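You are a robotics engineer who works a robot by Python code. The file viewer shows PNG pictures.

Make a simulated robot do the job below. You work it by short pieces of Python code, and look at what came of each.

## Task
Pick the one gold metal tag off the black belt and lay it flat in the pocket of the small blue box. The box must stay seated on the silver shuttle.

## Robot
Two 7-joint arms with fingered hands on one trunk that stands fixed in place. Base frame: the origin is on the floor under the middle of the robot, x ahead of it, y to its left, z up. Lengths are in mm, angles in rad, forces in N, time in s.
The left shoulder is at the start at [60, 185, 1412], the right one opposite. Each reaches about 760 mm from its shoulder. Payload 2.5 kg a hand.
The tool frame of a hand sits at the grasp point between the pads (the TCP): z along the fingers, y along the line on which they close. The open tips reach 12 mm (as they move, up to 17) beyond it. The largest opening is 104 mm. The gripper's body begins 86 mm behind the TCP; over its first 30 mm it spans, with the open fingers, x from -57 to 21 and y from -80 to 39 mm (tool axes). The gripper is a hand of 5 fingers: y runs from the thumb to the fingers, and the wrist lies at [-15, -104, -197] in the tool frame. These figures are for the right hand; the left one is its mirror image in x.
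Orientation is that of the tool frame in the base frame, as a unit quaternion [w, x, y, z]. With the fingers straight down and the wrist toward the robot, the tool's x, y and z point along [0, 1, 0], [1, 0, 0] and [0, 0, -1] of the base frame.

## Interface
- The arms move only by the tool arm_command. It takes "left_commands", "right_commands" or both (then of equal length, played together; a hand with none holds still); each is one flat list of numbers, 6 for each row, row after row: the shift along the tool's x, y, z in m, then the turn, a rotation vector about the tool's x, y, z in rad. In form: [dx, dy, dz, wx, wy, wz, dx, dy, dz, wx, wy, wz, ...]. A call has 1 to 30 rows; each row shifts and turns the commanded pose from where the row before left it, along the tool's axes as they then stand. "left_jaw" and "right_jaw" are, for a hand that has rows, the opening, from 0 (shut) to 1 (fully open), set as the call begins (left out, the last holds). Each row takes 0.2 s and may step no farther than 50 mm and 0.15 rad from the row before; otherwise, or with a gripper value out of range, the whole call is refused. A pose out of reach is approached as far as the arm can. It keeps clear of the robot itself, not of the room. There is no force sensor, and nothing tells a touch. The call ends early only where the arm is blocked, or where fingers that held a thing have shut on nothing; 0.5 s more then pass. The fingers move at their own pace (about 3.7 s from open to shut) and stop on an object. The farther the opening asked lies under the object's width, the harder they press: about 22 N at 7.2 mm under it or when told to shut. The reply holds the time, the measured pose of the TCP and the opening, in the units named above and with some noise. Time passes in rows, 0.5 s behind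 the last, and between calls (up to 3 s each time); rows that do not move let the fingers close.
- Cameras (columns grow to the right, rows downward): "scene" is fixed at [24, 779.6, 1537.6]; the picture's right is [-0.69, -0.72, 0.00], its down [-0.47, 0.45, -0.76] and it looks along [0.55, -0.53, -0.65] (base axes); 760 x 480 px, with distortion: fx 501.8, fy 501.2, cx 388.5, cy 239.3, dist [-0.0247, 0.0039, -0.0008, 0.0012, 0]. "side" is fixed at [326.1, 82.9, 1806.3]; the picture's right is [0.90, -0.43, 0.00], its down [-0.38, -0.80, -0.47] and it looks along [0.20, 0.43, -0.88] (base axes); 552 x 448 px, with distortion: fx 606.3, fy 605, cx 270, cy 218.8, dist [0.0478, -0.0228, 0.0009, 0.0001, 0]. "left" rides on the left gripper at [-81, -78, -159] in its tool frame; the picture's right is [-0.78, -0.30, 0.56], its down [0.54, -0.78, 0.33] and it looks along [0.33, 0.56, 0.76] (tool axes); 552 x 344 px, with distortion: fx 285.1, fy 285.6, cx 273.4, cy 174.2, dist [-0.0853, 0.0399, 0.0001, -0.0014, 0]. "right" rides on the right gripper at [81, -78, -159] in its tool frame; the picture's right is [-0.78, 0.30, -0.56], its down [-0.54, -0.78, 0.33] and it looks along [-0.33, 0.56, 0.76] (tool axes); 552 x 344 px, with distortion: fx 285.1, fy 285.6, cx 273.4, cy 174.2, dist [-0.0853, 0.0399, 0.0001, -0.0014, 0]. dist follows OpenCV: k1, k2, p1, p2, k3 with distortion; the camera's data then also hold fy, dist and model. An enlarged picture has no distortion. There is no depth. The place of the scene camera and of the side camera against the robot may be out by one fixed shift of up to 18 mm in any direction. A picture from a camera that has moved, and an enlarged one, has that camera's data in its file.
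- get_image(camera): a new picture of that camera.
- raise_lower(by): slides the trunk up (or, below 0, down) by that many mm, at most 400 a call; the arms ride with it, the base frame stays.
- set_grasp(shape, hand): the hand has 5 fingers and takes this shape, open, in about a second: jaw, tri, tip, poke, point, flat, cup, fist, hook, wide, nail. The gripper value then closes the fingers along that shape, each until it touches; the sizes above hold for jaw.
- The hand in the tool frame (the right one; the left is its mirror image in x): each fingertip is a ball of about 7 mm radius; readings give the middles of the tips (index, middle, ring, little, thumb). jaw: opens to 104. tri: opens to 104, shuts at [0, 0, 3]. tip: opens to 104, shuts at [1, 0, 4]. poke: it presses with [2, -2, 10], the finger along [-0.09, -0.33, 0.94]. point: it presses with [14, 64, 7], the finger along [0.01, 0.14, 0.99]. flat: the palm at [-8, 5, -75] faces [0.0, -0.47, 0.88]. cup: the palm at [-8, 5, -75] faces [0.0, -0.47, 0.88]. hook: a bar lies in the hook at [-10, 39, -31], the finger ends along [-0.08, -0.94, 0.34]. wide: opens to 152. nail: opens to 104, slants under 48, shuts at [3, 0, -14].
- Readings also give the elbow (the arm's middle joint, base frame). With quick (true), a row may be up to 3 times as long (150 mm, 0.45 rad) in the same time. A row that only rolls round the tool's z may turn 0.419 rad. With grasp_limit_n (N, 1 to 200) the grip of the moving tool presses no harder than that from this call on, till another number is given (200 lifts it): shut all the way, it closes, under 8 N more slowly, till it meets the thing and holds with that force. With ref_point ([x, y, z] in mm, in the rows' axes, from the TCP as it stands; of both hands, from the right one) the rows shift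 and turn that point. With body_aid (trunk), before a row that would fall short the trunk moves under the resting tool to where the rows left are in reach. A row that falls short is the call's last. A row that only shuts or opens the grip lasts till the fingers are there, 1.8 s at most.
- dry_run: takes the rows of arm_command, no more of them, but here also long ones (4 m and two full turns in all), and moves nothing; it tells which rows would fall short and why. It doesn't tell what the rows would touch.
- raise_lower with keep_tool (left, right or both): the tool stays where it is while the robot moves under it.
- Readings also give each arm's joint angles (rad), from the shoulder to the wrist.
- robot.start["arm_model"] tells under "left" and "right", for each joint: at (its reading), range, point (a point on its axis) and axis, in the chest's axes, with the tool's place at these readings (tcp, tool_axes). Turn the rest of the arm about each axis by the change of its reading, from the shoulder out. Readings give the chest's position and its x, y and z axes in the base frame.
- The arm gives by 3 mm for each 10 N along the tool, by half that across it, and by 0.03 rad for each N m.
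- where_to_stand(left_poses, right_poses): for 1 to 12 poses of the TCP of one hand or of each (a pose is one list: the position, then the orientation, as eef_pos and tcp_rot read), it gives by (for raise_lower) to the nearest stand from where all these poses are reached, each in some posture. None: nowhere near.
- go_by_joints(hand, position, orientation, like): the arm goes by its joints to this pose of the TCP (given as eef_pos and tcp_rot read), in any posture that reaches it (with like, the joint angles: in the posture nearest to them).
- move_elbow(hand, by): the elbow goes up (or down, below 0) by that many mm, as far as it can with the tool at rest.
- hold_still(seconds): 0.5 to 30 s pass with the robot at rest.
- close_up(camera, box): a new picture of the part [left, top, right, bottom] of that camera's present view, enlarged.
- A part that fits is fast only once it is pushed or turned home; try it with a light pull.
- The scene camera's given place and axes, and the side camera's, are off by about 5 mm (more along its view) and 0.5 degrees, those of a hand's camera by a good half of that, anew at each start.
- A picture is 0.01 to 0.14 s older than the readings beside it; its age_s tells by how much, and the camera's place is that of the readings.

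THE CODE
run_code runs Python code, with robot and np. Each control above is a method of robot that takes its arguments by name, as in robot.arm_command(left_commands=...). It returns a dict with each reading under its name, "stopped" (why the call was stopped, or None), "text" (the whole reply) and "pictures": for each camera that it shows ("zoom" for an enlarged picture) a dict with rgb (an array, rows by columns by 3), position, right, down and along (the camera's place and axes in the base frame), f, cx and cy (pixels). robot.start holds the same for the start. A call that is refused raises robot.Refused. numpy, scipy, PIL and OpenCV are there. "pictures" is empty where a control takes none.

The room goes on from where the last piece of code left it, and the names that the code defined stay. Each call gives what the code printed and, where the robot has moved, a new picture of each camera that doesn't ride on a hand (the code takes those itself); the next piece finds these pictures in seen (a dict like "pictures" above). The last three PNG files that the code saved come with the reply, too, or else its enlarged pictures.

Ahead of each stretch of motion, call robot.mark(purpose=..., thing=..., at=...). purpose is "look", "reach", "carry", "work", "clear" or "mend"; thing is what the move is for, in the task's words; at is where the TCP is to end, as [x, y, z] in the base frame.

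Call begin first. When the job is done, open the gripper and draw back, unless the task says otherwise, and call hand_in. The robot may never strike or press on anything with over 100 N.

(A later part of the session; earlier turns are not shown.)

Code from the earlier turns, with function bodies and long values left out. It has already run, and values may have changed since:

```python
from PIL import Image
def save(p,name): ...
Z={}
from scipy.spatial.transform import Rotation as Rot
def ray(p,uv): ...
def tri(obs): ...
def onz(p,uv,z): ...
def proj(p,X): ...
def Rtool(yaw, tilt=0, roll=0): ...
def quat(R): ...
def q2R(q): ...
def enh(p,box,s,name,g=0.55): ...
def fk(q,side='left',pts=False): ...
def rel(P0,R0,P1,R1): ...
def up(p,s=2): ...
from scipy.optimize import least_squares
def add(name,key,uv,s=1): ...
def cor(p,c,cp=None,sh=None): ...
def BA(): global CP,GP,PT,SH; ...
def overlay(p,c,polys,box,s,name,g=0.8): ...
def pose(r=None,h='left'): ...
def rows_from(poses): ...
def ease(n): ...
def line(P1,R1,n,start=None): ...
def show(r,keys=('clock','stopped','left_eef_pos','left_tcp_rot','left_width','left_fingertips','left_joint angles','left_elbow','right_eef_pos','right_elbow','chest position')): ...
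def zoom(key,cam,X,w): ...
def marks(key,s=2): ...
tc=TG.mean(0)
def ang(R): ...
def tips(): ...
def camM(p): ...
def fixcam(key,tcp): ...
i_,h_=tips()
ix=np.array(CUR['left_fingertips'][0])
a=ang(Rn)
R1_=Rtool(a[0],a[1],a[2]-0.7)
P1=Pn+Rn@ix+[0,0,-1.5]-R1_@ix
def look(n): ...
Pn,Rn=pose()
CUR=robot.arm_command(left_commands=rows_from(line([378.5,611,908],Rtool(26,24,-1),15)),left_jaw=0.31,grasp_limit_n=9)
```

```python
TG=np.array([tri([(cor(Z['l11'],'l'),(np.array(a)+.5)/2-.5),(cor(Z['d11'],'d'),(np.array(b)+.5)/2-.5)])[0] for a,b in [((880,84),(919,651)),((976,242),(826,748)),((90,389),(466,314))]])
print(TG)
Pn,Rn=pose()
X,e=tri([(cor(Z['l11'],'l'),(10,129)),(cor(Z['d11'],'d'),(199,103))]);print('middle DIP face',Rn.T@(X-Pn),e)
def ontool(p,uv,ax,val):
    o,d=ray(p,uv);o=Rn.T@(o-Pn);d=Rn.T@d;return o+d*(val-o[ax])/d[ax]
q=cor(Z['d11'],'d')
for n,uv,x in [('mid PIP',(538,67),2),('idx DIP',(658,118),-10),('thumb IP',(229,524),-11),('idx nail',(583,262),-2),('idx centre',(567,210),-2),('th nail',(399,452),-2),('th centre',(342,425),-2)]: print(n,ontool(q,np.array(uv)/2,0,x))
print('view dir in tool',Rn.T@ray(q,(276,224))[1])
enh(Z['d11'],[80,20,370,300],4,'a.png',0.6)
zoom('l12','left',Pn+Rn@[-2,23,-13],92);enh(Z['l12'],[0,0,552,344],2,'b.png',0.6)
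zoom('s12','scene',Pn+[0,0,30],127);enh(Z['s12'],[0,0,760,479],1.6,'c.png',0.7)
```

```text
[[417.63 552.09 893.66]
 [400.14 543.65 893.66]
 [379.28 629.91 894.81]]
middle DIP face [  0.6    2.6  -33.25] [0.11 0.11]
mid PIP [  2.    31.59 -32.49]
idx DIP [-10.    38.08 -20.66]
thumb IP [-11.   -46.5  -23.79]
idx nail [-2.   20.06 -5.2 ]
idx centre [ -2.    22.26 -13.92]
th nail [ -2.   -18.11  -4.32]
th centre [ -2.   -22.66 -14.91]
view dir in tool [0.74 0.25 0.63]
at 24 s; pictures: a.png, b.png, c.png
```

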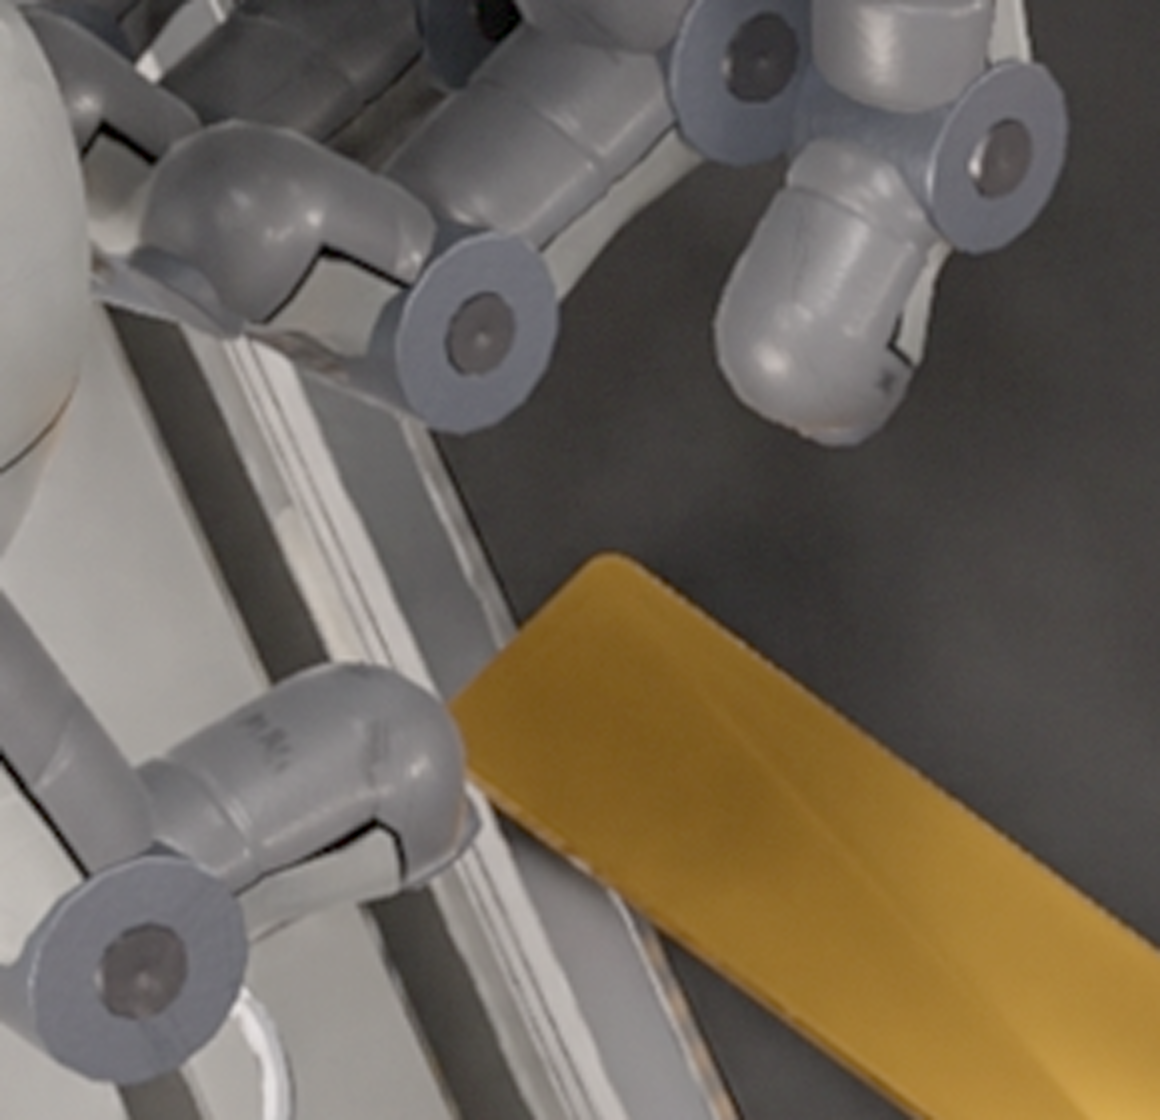

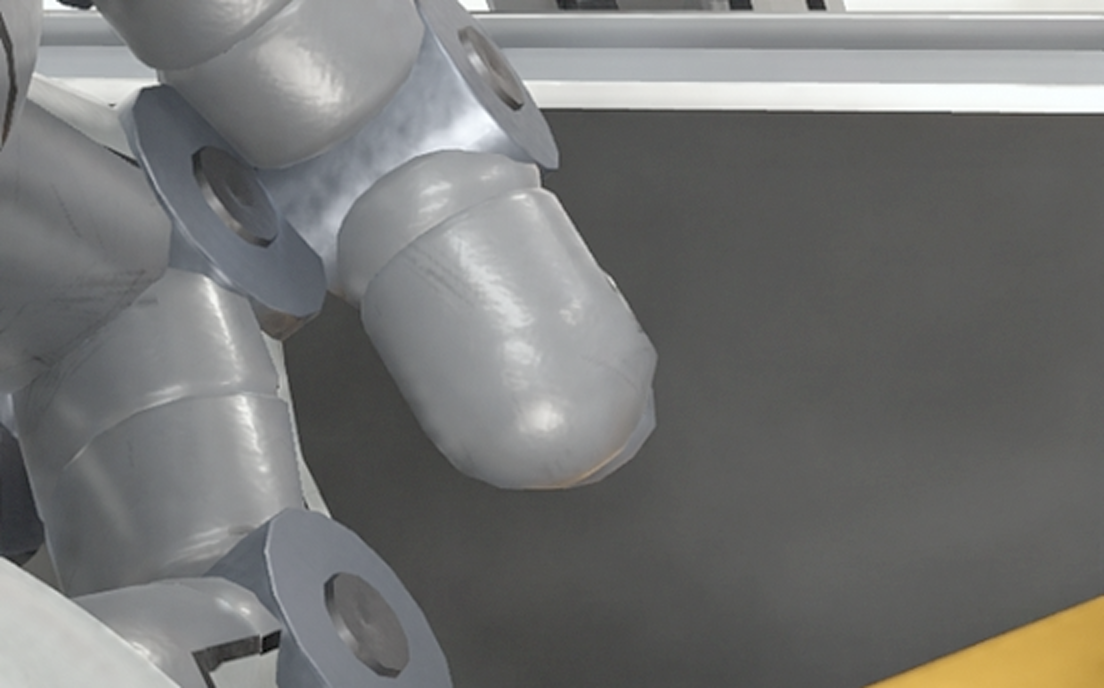

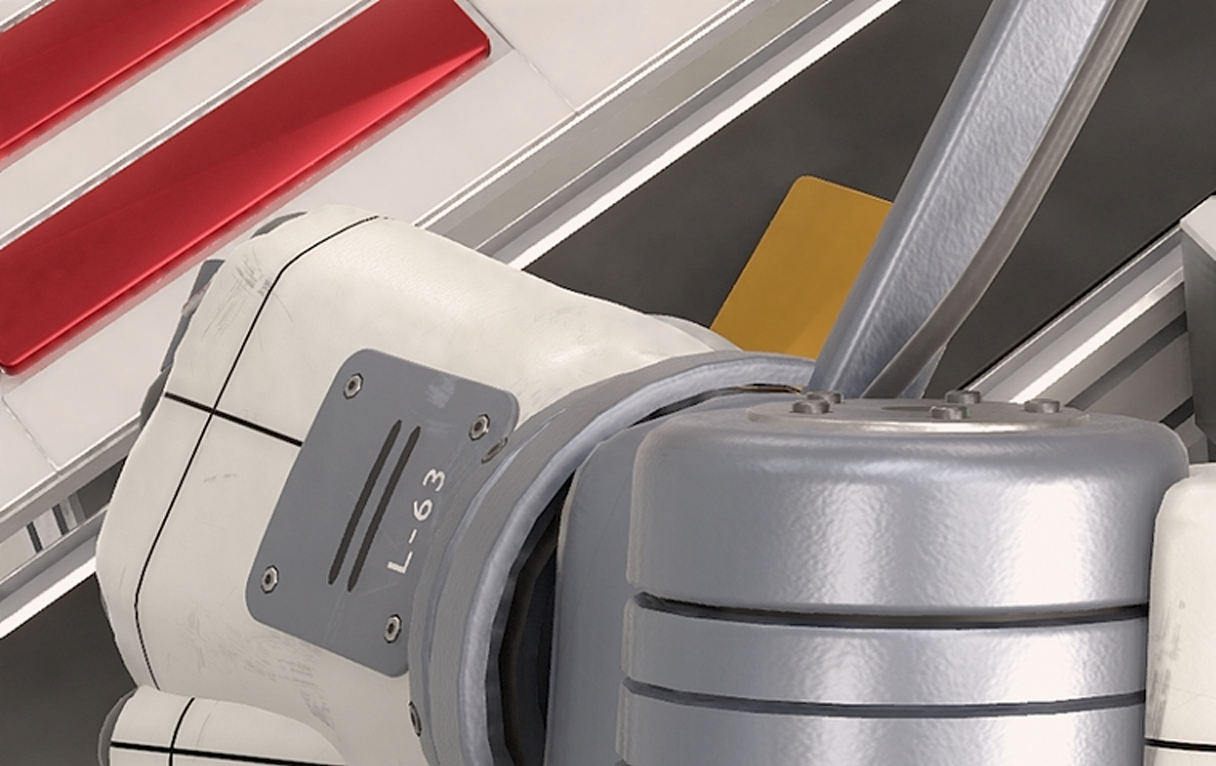

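```python
tc=(TG[1]+TG[2])/2;u=TG[2]-TG[0];u[2]=0;u/=np.linalg.norm(u);yaw=np.degrees(np.arctan2(u[1],u[0]))-90;v=np.array([u[1],-u[0],0])
Rp=Rtool(yaw,23,-1.3)
Pg=tc+25.5*u+0.6*v-Rp@[-1,-0.5,-8];Pg[2]=897.3-(Rp@[-2,-0.5,-13.7])[2]
W=Pg+Rp@[15,-104,-197];print(Pg,W,np.linalg.norm(W-[60,185,1147.5]))
robot.mark(purpose='reach',thing='gold metal tag',at=[float(x) for x in Pg])
CUR=robot.arm_command(left_commands=rows_from(line(Pg,Rp,7)),left_jaw=0.265);show(CUR);tips();look(13)
```

```text
[380.56 608.24 883.92] [ 243.59  641.96 1057.  ] 500.7080260139381
clock 25.3
stopped None
left_eef_pos [380.6, 609.3, 884.0]
left_tcp_rot [0.175, 0.516, 0.833, -0.095]
left_width 27.4
left_fingertips [[-1.9, 20.7, -14.0], [9.6, -4.3, -47.1], [24.7, -6.9, -54.5], [36.2, -7.5, -62.0], [-1.8, -22.8, -15.6]]
left_joint angles [-0.014, 1.218, 0.393, 0.838, 1.662, -1.1, -0.356]
left_elbow [76.3, 442.9, 1058.8]
right_eef_pos [371.9, 39.3, 912.1]
right_elbow [151.2, -155.4, 894.9]
chest position [0.2, 0.4, 1147.7]
angles [26.71 22.94 -1.28] index [397.15 621.78 898.09] thumb [357.95 602.86 898.55]
l13 given-derived [-0.33 -0.07  0.92]
at 25 s; pictures: scene, side, a.png, b.png
```

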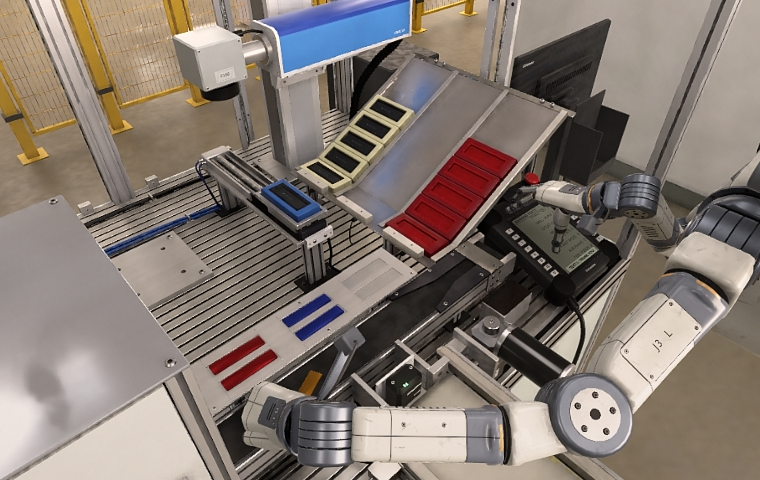

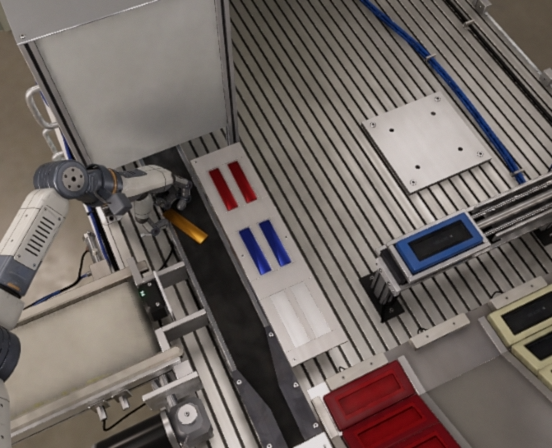

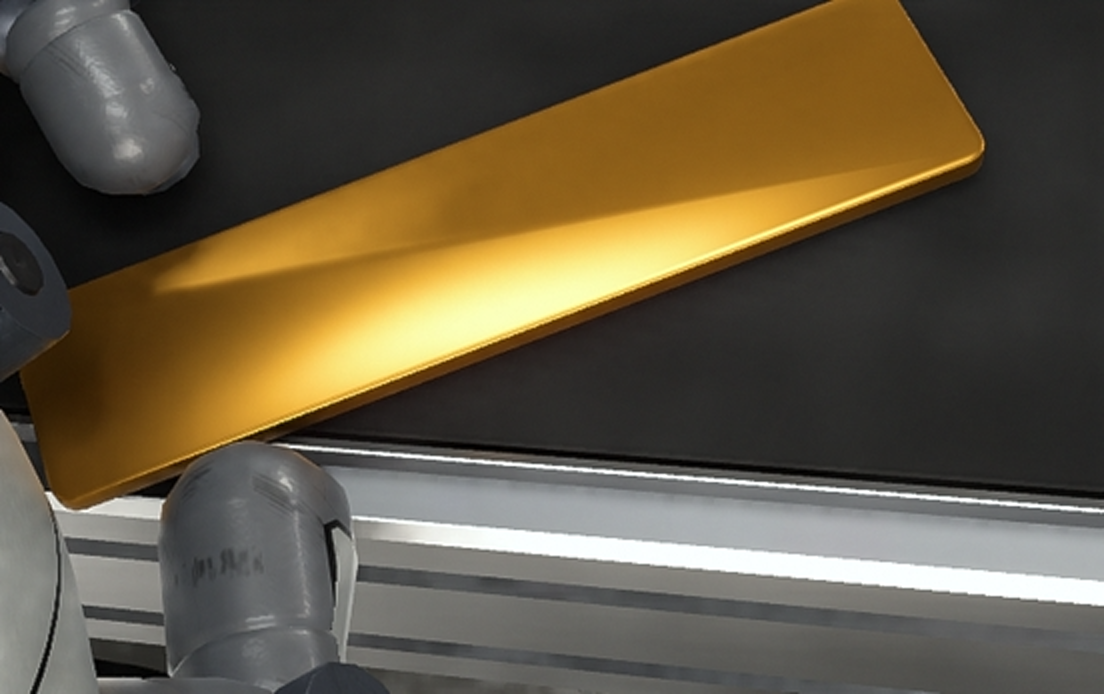

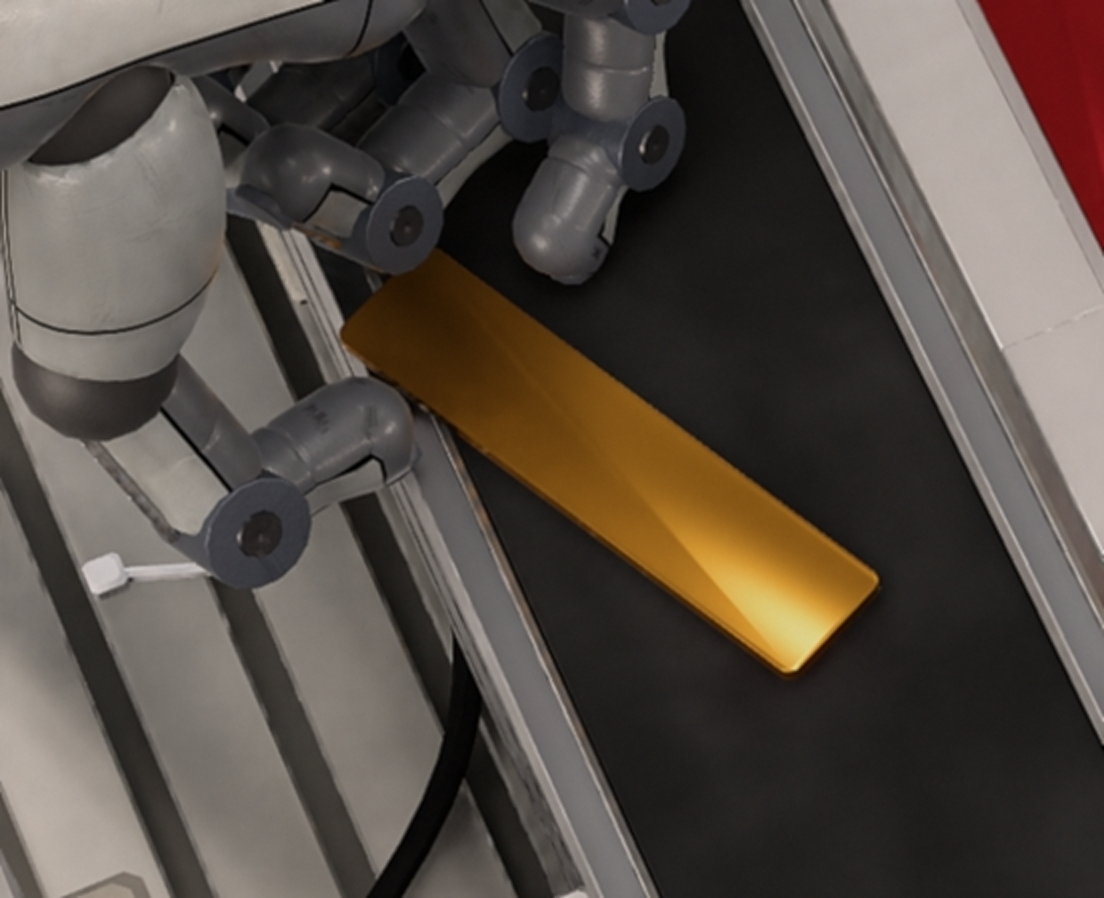

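```python
Pn,Rn=pose();a=ang(Rn);z0=Pn[2]
P1=Pn+[0,0,-2.2]+0.4*v
CUR=robot.arm_command(left_commands=rows_from(line(P1,Rtool(a[0]-0.3,a[1],a[2]-0.6),2)));show(CUR);tips()
print('sank',z0-CUR['left_eef_pos'][2])
if z0-CUR['left_eef_pos'][2]<1.7:
    CUR=robot.arm_command(left_commands=[0.0]*6*3,left_jaw=0.0,grasp_limit_n=5);show(CUR);tips()
def look(n):
    k='l%d'%n;Z[k]=robot.close_up(camera='left',box=[230,160,400,266])['pictures']['zoom'];fixcam(k,CUR['left_eef_pos'])
    Image.fromarray(up(Z[k])).save('a.png')
    k='d%d'%n;Pn,Rn=pose();zoom(k,'side',Pn+Rn@[-12,0,-5],92);Image.fromarray(up(Z[k])).save('b.png')
look(14)
```

```text
clock 26.0
stopped None
left_eef_pos [381.7, 609.8, 884.2]
left_tcp_rot [0.178, 0.521, 0.83, -0.089]
left_width 27.9
left_fingertips [[-1.9, 20.7, -14.0], [9.6, -4.3, -47.1], [24.7, -6.9, -54.5], [36.2, -7.5, -62.0], [-2.1, -21.5, -15.4]]
left_joint angles [-0.023, 1.21, 0.408, 0.843, 1.662, -1.091, -0.375]
left_elbow [76.3, 440.3, 1057.5]
right_eef_pos [371.7, 39.1, 912.2]
right_elbow [151.2, -155.4, 894.9]
chest position [-0.1, 0.1, 1147.8]
angles [26.2  22.86 -2.16] index [398.17 622.02 898.61] thumb [360.13 603.7  898.38]
sank -0.20000000000004547
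clock 27.7
stopped None
left_eef_pos [381.7, 609.9, 884.4]
left_tcp_rot [0.177, 0.521, 0.83, -0.087]
left_width 13.9
left_fingertips [[-2.9, 14.0, -13.1], [8.7, -3.6, -55.2], [24.4, -7.1, -62.8], [36.2, -7.8, -69.0], [-3.3, -16.0, -14.8]]
left_joint angles [-0.023, 1.21, 0.408, 0.841, 1.663, -1.091, -0.377]
left_elbow [76.3, 440.3, 1057.5]
right_eef_pos [371.7, 39.1, 912.2]
right_elbow [151.2, -155.4, 894.9]
chest position [-0.1, 0.1, 1147.7]
angles [26.23 22.65 -2.29] index [392.73 617.97 898.16] thumb [365.65 604.95 898.68]
l14 given-derived [ 1.01 -2.   -0.12]
at 28 s; pictures: scene, side, a.png, b.png
```

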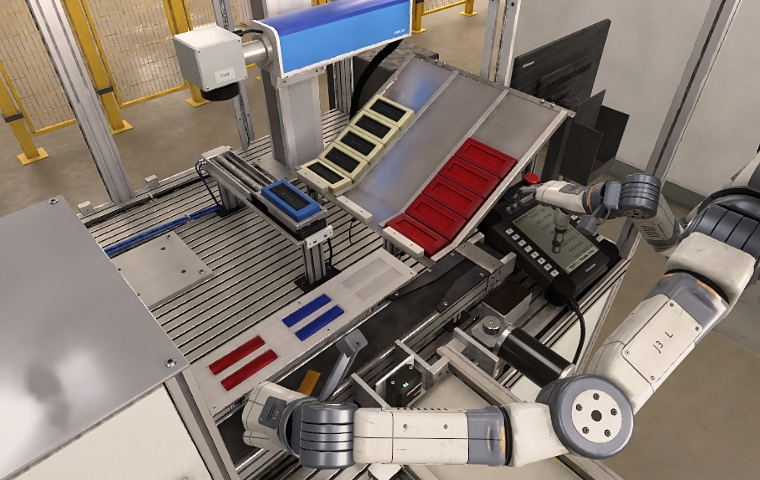

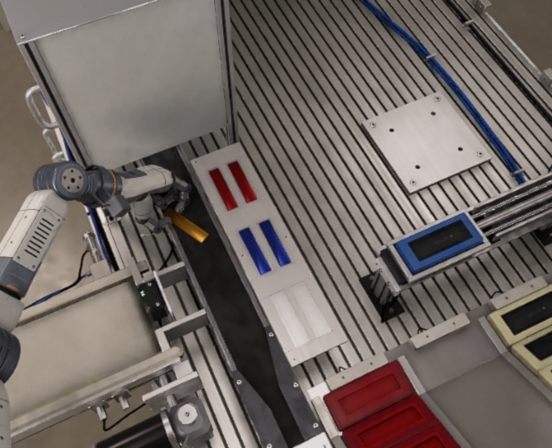

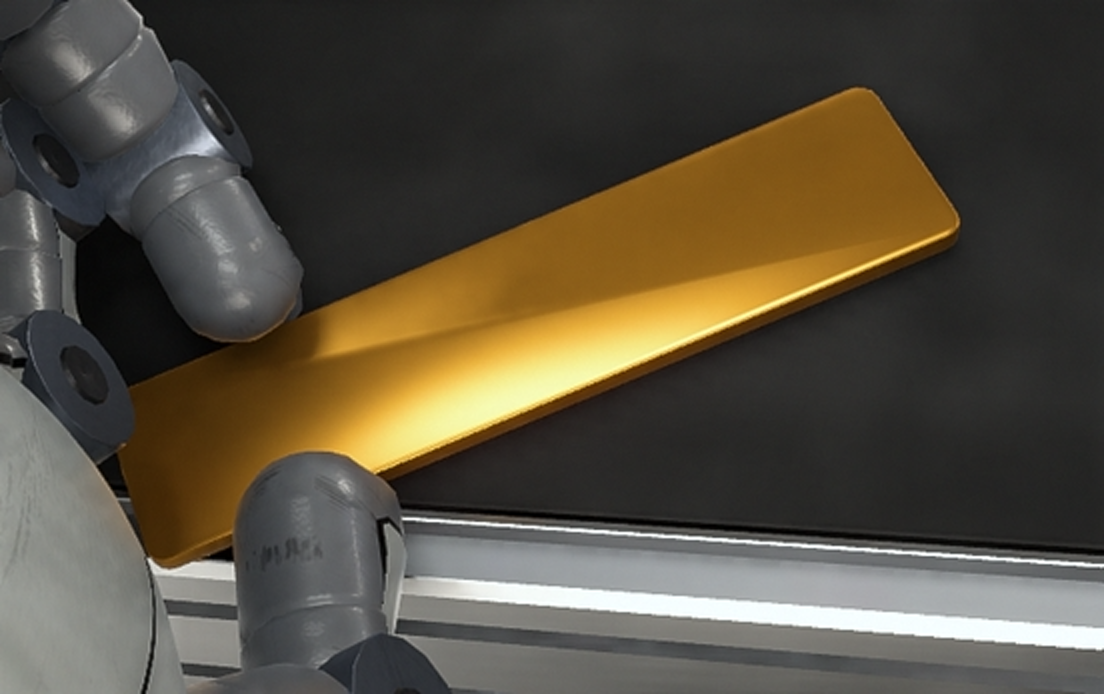

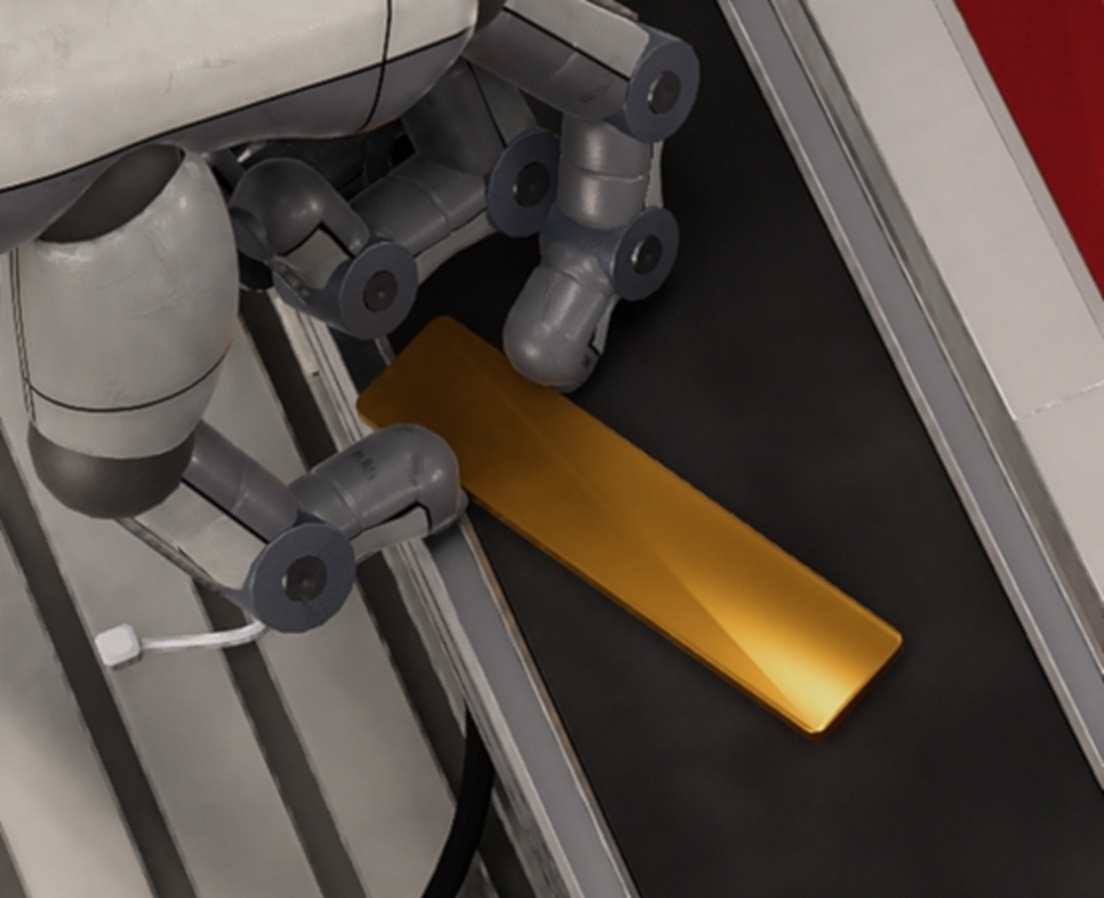

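```python
Pn,Rn=pose()
robot.mark(purpose='carry',thing='gold metal tag',at=[716,360,950])
CUR=robot.arm_command(left_commands=rows_from([(Pn+[0,0,h],Rn) for h in (0,4,12,20,25)]));show(CUR);tips();look(15)
```

```text
clock 29.0
stopped None
left_eef_pos [379.4, 608.4, 906.5]
left_tcp_rot [0.177, 0.522, 0.83, -0.089]
left_width 13.6
left_fingertips [[-2.9, 14.0, -13.1], [8.9, -2.7, -53.1], [25.4, -6.1, -62.7], [37.4, -6.9, -67.6], [-2.2, -17.1, -14.4]]
left_joint angles [-0.084, 1.26, 0.445, 0.88, 1.693, -1.108, -0.33]
left_elbow [72.8, 444.8, 1073.5]
right_eef_pos [372.0, 39.4, 912.2]
right_elbow [153.2, -150.8, 896.5]
chest position [0.2, 0.5, 1148.0]
angles [26.09 22.75 -2.12] index [390.47 616.49 920.21] thumb [362.03 603.83 919.99]
l15 given-derived [ 0.87  1.81 -1.94]
at 29 s; pictures: scene, side, a.png, b.png
```

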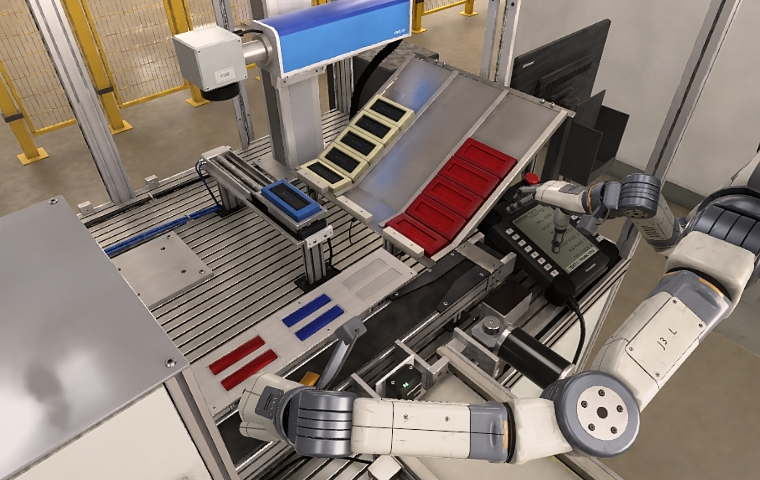

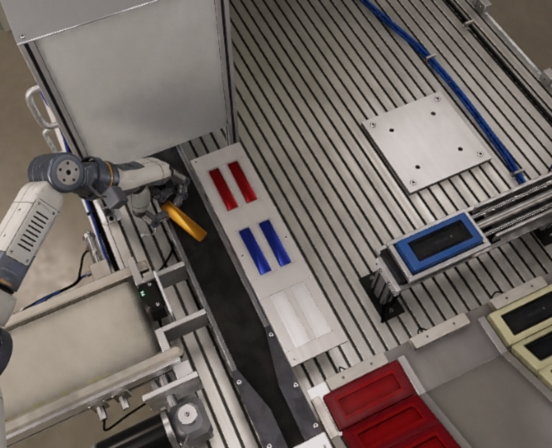

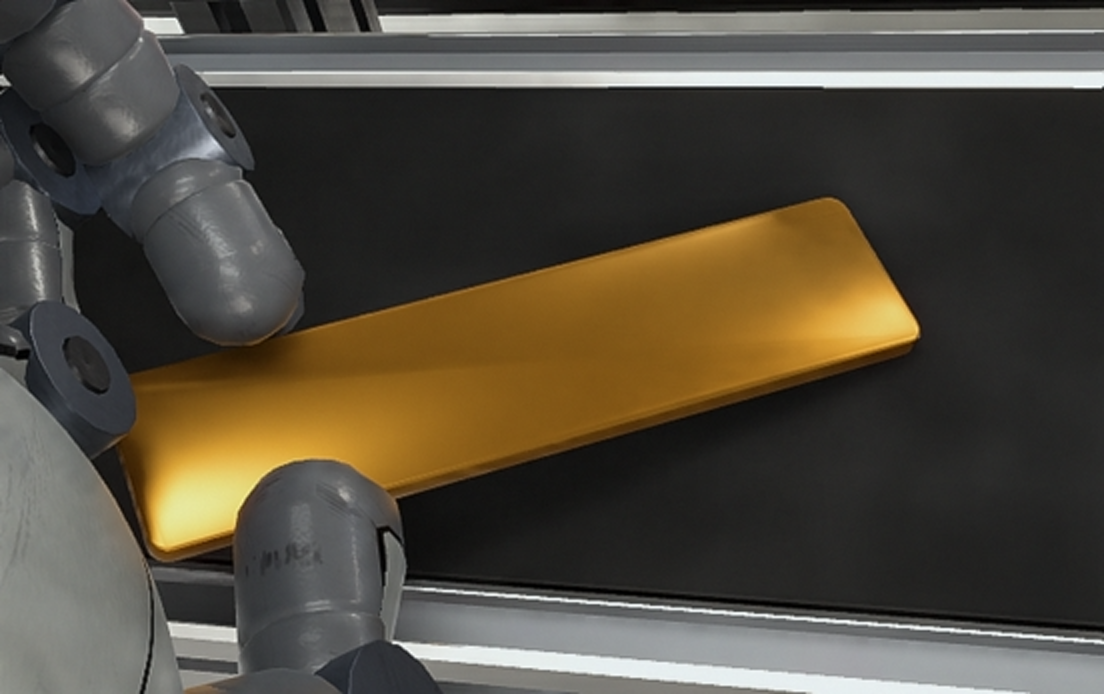

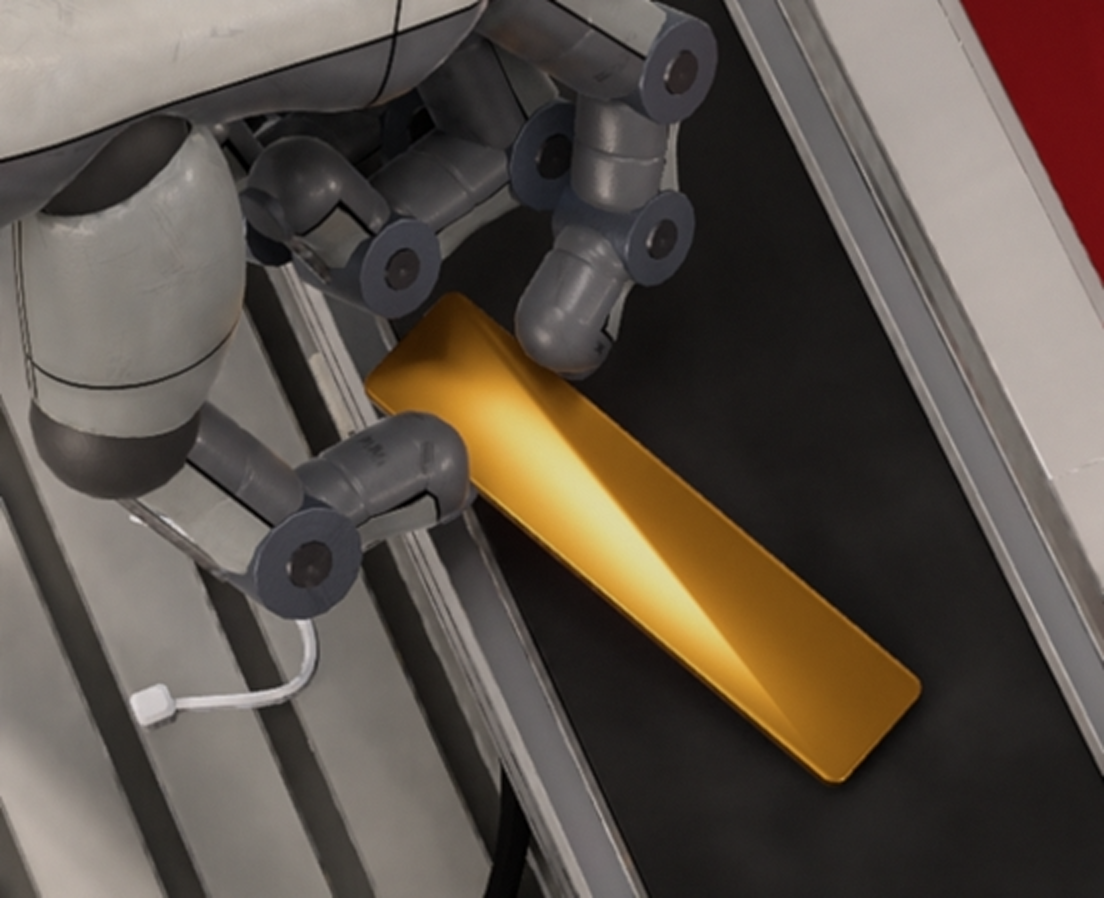

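```python
TM=np.array([[-43.8,9.8,0],[-43.8,-9.8,0],[43.8,-9.8,0],[43.8,9.8,0]])  # t0..t3 top face; x toward held end, y toward index, z down
def fittag(obs,off=True):
    Pn,Rn=pose()
    def mk(x): return x[:3],Rtool(*x[3:6])
    def res(x):
        c,R=mk(x);r=[]
        for k,d in obs.items():
            q=cor(Z[k],k[0])
            for i,uv in d.items():
                X=c+R@TM[i]+(x[6:9] if k[0]!='l' else 0)
                r+=list((proj(q,X)-((np.array(uv)+.5)/2-.5))/1.2)
        return np.r_[r,x[6:9]/1.0]
    a=ang(Rn);o=least_squares(res,np.r_[Pn+Rn@[-20,0,5],a[0],0,0,0,0,0]);c,R=mk(o.x)
    print('tag centre',c,'yaw,tilt,roll',o.x[3:6],'off',o.x[6:],'cost',round(2*o.cost,1));print(np.array([c+R@m for m in TM]))
    print('in tool',Rn.T@(c-Pn),np.degrees(Rot.from_matrix(Rn.T@R).as_rotvec()))
    return Rn.T@(c-Pn),Rn.T@R
fittag({'l14':{0:(868,82),1:(965,226),2:(153,567)},'d14':{0:(906,637),1:(817,738),2:(353,409),3:(442,311)}})
fittag({'l15':{0:(841,194),1:(924,336),2:(155,556)},'d15':{0:(925,685),1:(836,787),2:(362,390),3:(454,288)}});
```

```text
tag centre [392.64 588.71 891.98] yaw,tilt,roll [27.49  0.04 -0.48] off [-1.44 -0.1  -0.22] cost 4.7
[[421.55 554.37 892.09]
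 [404.17 545.33 891.93]
 [363.73 623.04 891.87]
 [381.12 632.08 892.04]]
in tool [-16.03   2.69  22.58] [ 1.34 22.74 -1.7 ]
tag centre [390.26 588.12 903.67] yaw,tilt,roll [ 26.75 -16.33  -2.78] off [0.21 1.4  0.53] cost 6.7
[[418.45 555.26 891.84]
 [400.97 546.44 890.89]
 [362.07 620.98 915.49]
 [379.55 629.79 916.44]]
in tool [-20.1    0.72  11.53] [-0.71 39.11 -0.63]
at 29 s; pictures: none, as the robot has not moved
```

```python
Pn,Rn=pose()
CUR=robot.arm_command(left_commands=rows_from([(Pn+[0,0,h],Rn) for h in (0,0,0,0,0,3,7,10)]),left_jaw=0.0,grasp_limit_n=16);show(CUR);tips();look(16)
```

```text
clock 30.8
stopped None
left_eef_pos [380.3, 609.7, 916.8]
left_tcp_rot [0.176, 0.521, 0.83, -0.09]
left_width 13.6
left_fingertips [[-2.9, 14.0, -13.1], [8.3, -2.5, -58.5], [25.3, -4.8, -64.6], [37.0, -6.3, -69.8], [-2.2, -17.1, -14.4]]
left_joint angles [-0.099, 1.272, 0.471, 0.894, 1.689, -1.122, -0.309]
left_elbow [70.0, 442.8, 1072.9]
right_eef_pos [372.0, 39.3, 912.0]
right_elbow [148.6, -158.1, 893.3]
chest position [0.2, 0.5, 1148.0]
angles [26.16 22.73 -1.95] index [391.4  617.81 930.47] thumb [362.97 605.13 930.34]
l16 given-derived [ 0.13 -0.04  1.9 ]
at 31 s; pictures: scene, side, a.png, b.png
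```

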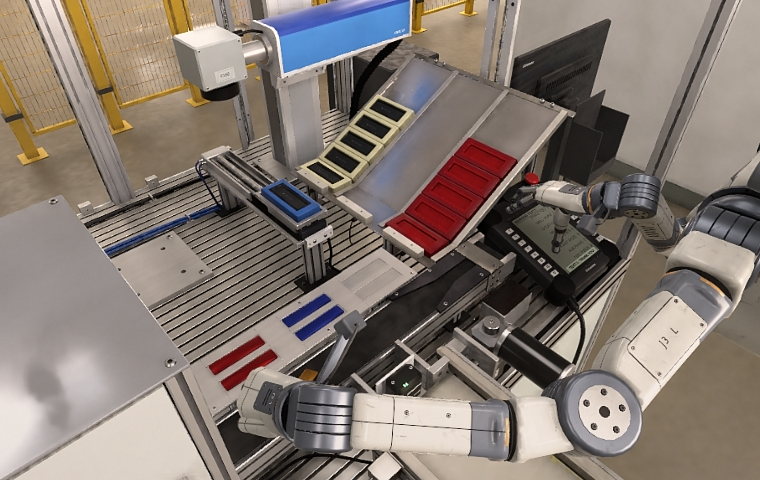

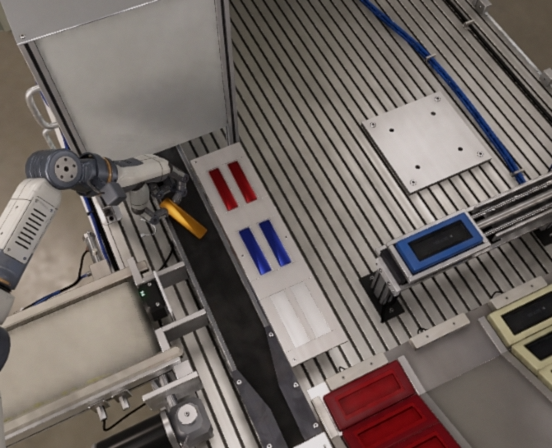

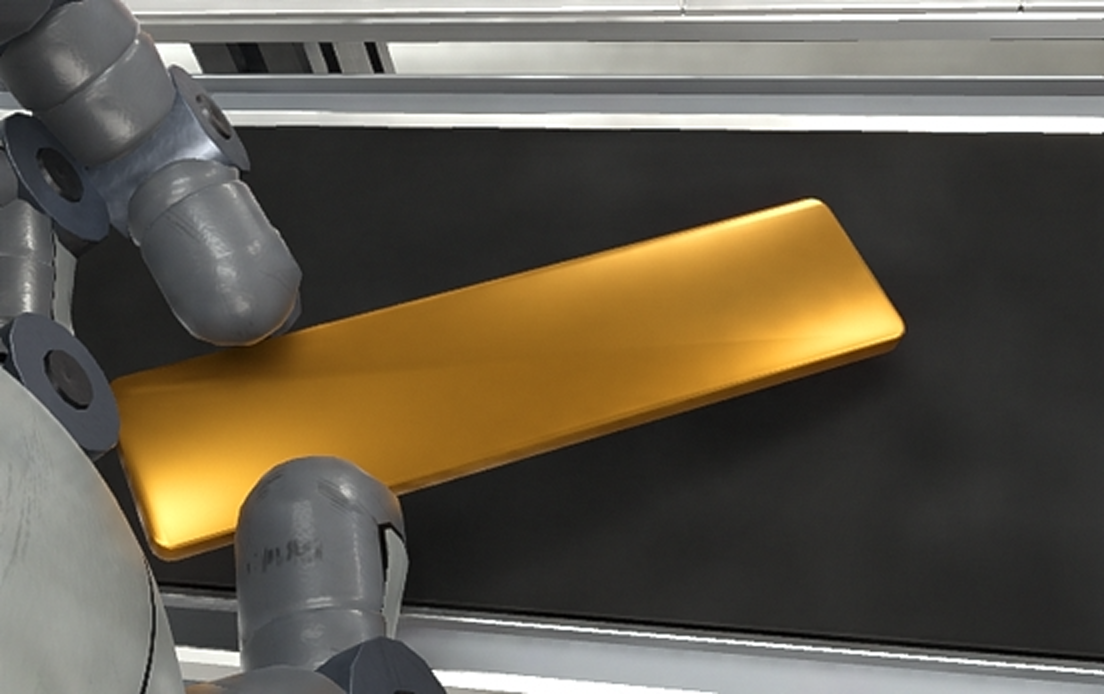

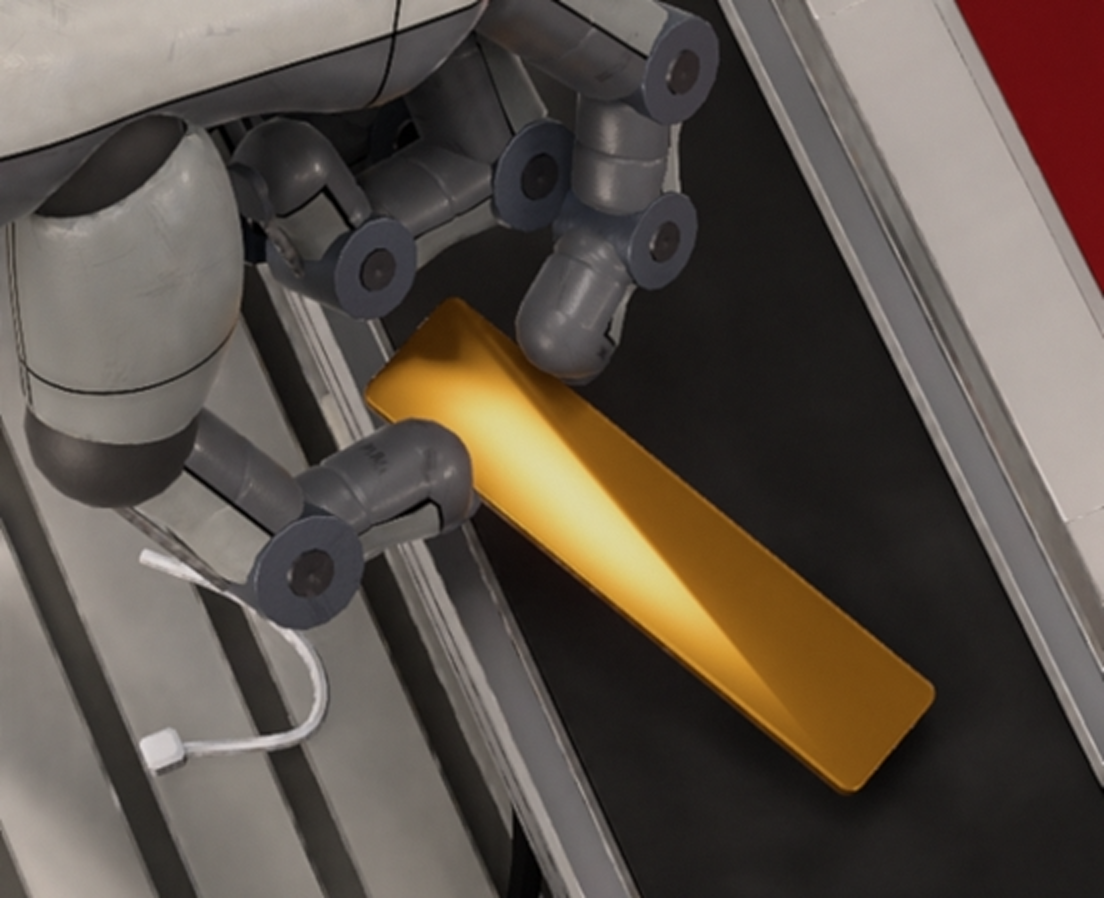

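```python
ct,Rct=fittag({'l16':{0:(825,195),1:(908,332),2:(156,555),3:(105,381)},'d16':{0:(939,690),1:(850,797),2:(363,396),3:(455,293)}})
PK=np.mean([PT['b%d'%i] for i in range(4)],0);print('pocket',PK)
def hand_for(c,R): Rh=R@Rct.T;return np.array(c)-Rh@ct,Rh
SHO=np.array([60,185.5,1148.])
def wr(P,R): return P+R@[15,-104,-197]
for t,h in [(0,3),(2,3),(4,3),(3,22)]:
    P,R=hand_for(PK+[0,0,h],Rtool(90,t,0));print(t,h,P,ang(R),wr(P,R),np.linalg.norm(wr(P,R)-SHO))
Pn,Rn=pose();P1,R1_=hand_for(PK+[0,0,22],Rtool(90,4,0))
a0,a1=ang(Rn),ang(R1_);w0=wr(Pn,Rn)-SHO;w1=wr(P1,R1_)-SHO
pol=lambda w:np.array([np.hypot(*w[:2]),np.arctan2(w[1],w[0])])
path=[];n=20
for s,t in zip(ease(n),np.linspace(0,1,n+1)):
    R=Rtool(*(a0+(a1-a0)*s));r_,ph=pol(w0)+(pol(w1)-pol(w0))*s;r_-=8*np.sin(np.pi*s)
    P=SHO+[r_*np.cos(ph),r_*np.sin(ph),0]-R@[15,-104,-197]
    e=0.5-0.5*np.cos(np.pi*min(1,t/0.65));P[2]=Pn[2]+(P1[2]-Pn[2])*e+14*np.sin(np.pi*s)
    path.append((P,R));print(P,P+R@(ct+Rct@[-44,0,3]),round(np.linalg.norm(wr(P,R)-SHO)))
path[0]=(Pn,Rn);rowsC=rows_from(path);rr=np.array(rowsC).reshape(-1,6);print(np.linalg.norm(rr[:,:3],axis=1).max(),np.linalg.norm(rr[:,3:],axis=1).max())
print(robot.dry_run(left_commands=rowsC)['text'])
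print('end stop',tri([(cor(Z['sb'],'s'),(604,368)),(cor(Z['db'],'d'),(78,430))]))
```

```text
tag centre [392.06 590.18 912.62] yaw,tilt,roll [ 27.56 -18.12  -3.86] off [-0.82  0.34 -0.1 ] cost 7.3
[[420.8  558.23 899.68]
 [403.46 549.18 898.37]
 [363.32 622.14 925.56]
 [380.66 631.19 926.87]]
in tool [-19.3    1.81  12.69] [-2.   40.92 -1.35]
pocket [736.92 359.36 951.57]
0 3 [713.98 358.25 951.54] [88.08 40.95  1.38] [ 570.24  262.39 1092.96] 518.9240230334917
2 3 [714.09 358.25 950.74] [88.03 42.95  1.31] [ 565.51  262.39 1087.06] 514.9404267157107
4 3 [714.24 358.25 949.95] [87.99 44.95  1.24] [ 560.99  262.39 1081.  ] 511.26345963591825
3 22 [714.16 358.25 969.35] [88.01 43.95  1.27] [ 563.22  262.39 1103.05] 511.04250363542707
[380.3 609.7 916.8] [411.96 554.45 896.12] 495
[383.53 608.99 917.83] [415.57 553.9  897.3 ] 495
[393.1  606.77 920.86] [426.26 552.19 900.78] 494
[408.6  602.88 925.74] [443.57 549.16 906.4 ] 494
[429.37 597.03 932.2 ] [466.78 544.62 913.86] 493
[454.51 588.96 939.84] [494.88 538.35 922.77] 492
[482.92 578.47 948.18] [526.63 530.21 932.59] 491
[513.36 565.47 956.61] [560.63 520.15 942.7 ] 490
[544.52 550.04 964.5 ] [595.4  508.24 952.42] 490
[575.12 532.39 971.27] [629.49 494.65 961.12] 491
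[603.98 512.9  976.39] [661.54 479.69 968.24] 491
[630.13 492.07 979.54] [690.45 463.69 973.39] 493
[652.8  470.51 980.58] [715.39 447.1  976.38] 495
[671.56 448.9  979.54] [735.87 430.43 977.21] 497
[686.29 428.02 977.39] [751.8  414.23 976.79] 500
[697.2  408.64 975.17] [763.46 399.11 976.09] 502
[704.75 391.55 973.09] [771.41 385.7  975.33] 505
[709.59 377.45 971.34] [776.4  374.59 974.63] 506
[712.41 366.93 970.03] [779.23 366.26 974.09] 508
[713.82 360.44 969.22] [780.62 361.11 973.75] 509
[714.24 358.25 968.95] [781.02 359.36 973.64] 509
0.03596693262200197 0.08967520788195717
every row is in reach
left fingertips at the last pose, as now bent (base frame): [[709.0, 373.0, 981.0], [668.0, 358.0, 1005.0], [652.0, 357.0, 999.0], [640.0, 356.0, 994.0], [707.0, 342.0, 983.0]]
end stop (array([647.35, 325.43, 908.32]), array([0.48, 0.48]))
at 31 s; pictures: scene, side
```

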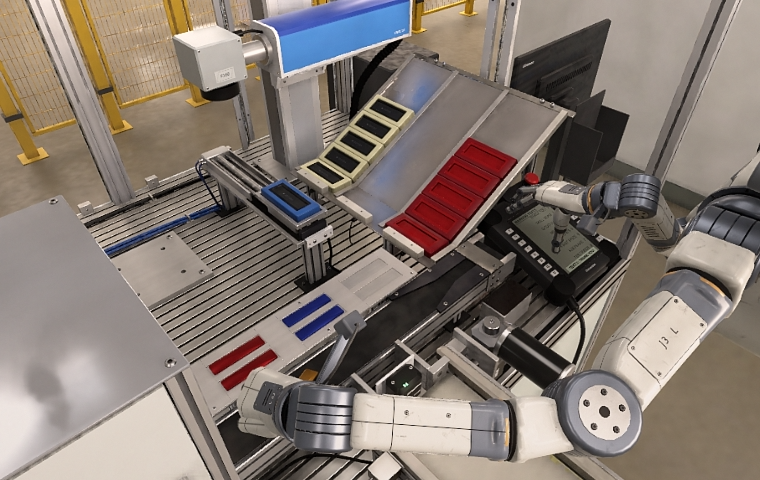

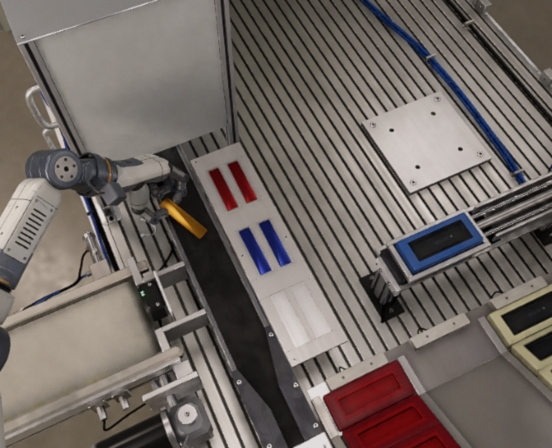

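```python
P1,R1_=hand_for(PK+[0,0,26],Rtool(90,4,0));w1=wr(P1,R1_)-SHO
path=[];n=21
for t in np.linspace(0,1,n+1):
    s=0.5-0.5*np.cos(np.pi*max(0,(t-0.07)/0.93))
    R=Rtool(*(a0+(a1-a0)*s));r_,ph=pol(w0)+(pol(w1)-pol(w0))*s;r_-=8*np.sin(np.pi*s)
    P=SHO+[r_*np.cos(ph),r_*np.sin(ph),0]-R@[15,-104,-197]
    e=0.5-0.5*np.cos(np.pi*min(1,t/0.42));e2=0.5-0.5*np.cos(np.pi*max(0,(t-0.6)/0.4));P[2]=Pn[2]+(P1[2]+10-Pn[2])*e-10*e2
    path.append((P,R))
print(np.array([P+R@(ct+Rct@[-44,0,3]) for P,R in path[:9]]))
path[0]=(Pn,Rn);rowsC=rows_from(path);assert robot.dry_run(left_commands=rowsC)['text'].startswith('every')
robot.mark(purpose='carry',thing='gold metal tag',at=[714,358,950])
CUR=robot.arm_command(left_commands=rowsC);show(CUR);print('asked',P1,a1);tips()
def look(n):
    k='l%d'%n;Z[k]=robot.close_up(camera='left',box=[230,160,400,266])['pictures']['zoom'];fixcam(k,CUR['left_eef_pos'])
    Image.fromarray(up(Z[k])).save('a.png')
    k='d%d'%n;zoom(k,'side',PK+[0,0,10],100);enh(Z[k],[0,0,552,449],2,'b.png',.75)
    k='s%d'%n;zoom(k,'scene',PK+[0,0,8],85);enh(Z[k],[0,0,760,479],2,'c.png',.75)
look(17)
```

```text
[[411.96 554.45 896.12]
 [411.96 554.45 898.19]
 [413.03 554.29 904.21]
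 [420.78 553.08 913.64]
 [435.73 550.57 925.38]
 [457.2  546.56 938.02]
 [484.25 540.83 950.06]
 [515.61 533.17 960.13]
 [549.84 523.5  967.1 ]]
clock 35.3
stopped None
left_eef_pos [716.9, 358.8, 975.4]
left_tcp_rot [0.381, 0.01, 0.924, -0.017]
left_width 13.2
left_fingertips [[-2.9, 14.0, -13.1], [8.6, -1.8, -59.1], [25.3, -4.4, -65.2], [37.1, -6.5, -71.4], [-3.0, -16.4, -15.0]]
left_joint angles [1.216, 0.384, -0.675, 0.716, 0.021, -1.152, 2.019]
left_elbow [305.0, 272.1, 1072.7]
right_eef_pos [372.0, 39.2, 912.0]
right_elbow [153.3, -153.6, 892.6]
chest position [0.2, 0.4, 1147.2]
asked [714.24 358.25 972.95] [87.99 44.95  1.24]
angles [88.2  44.84  1.36] index [710.17 373.28 986.4 ] thumb [707.95 342.98 988.54]
l17 given-derived [ 2.35  0.46 -1.24]
at 35 s; pictures: scene, side, a.png, b.png, c.png
```

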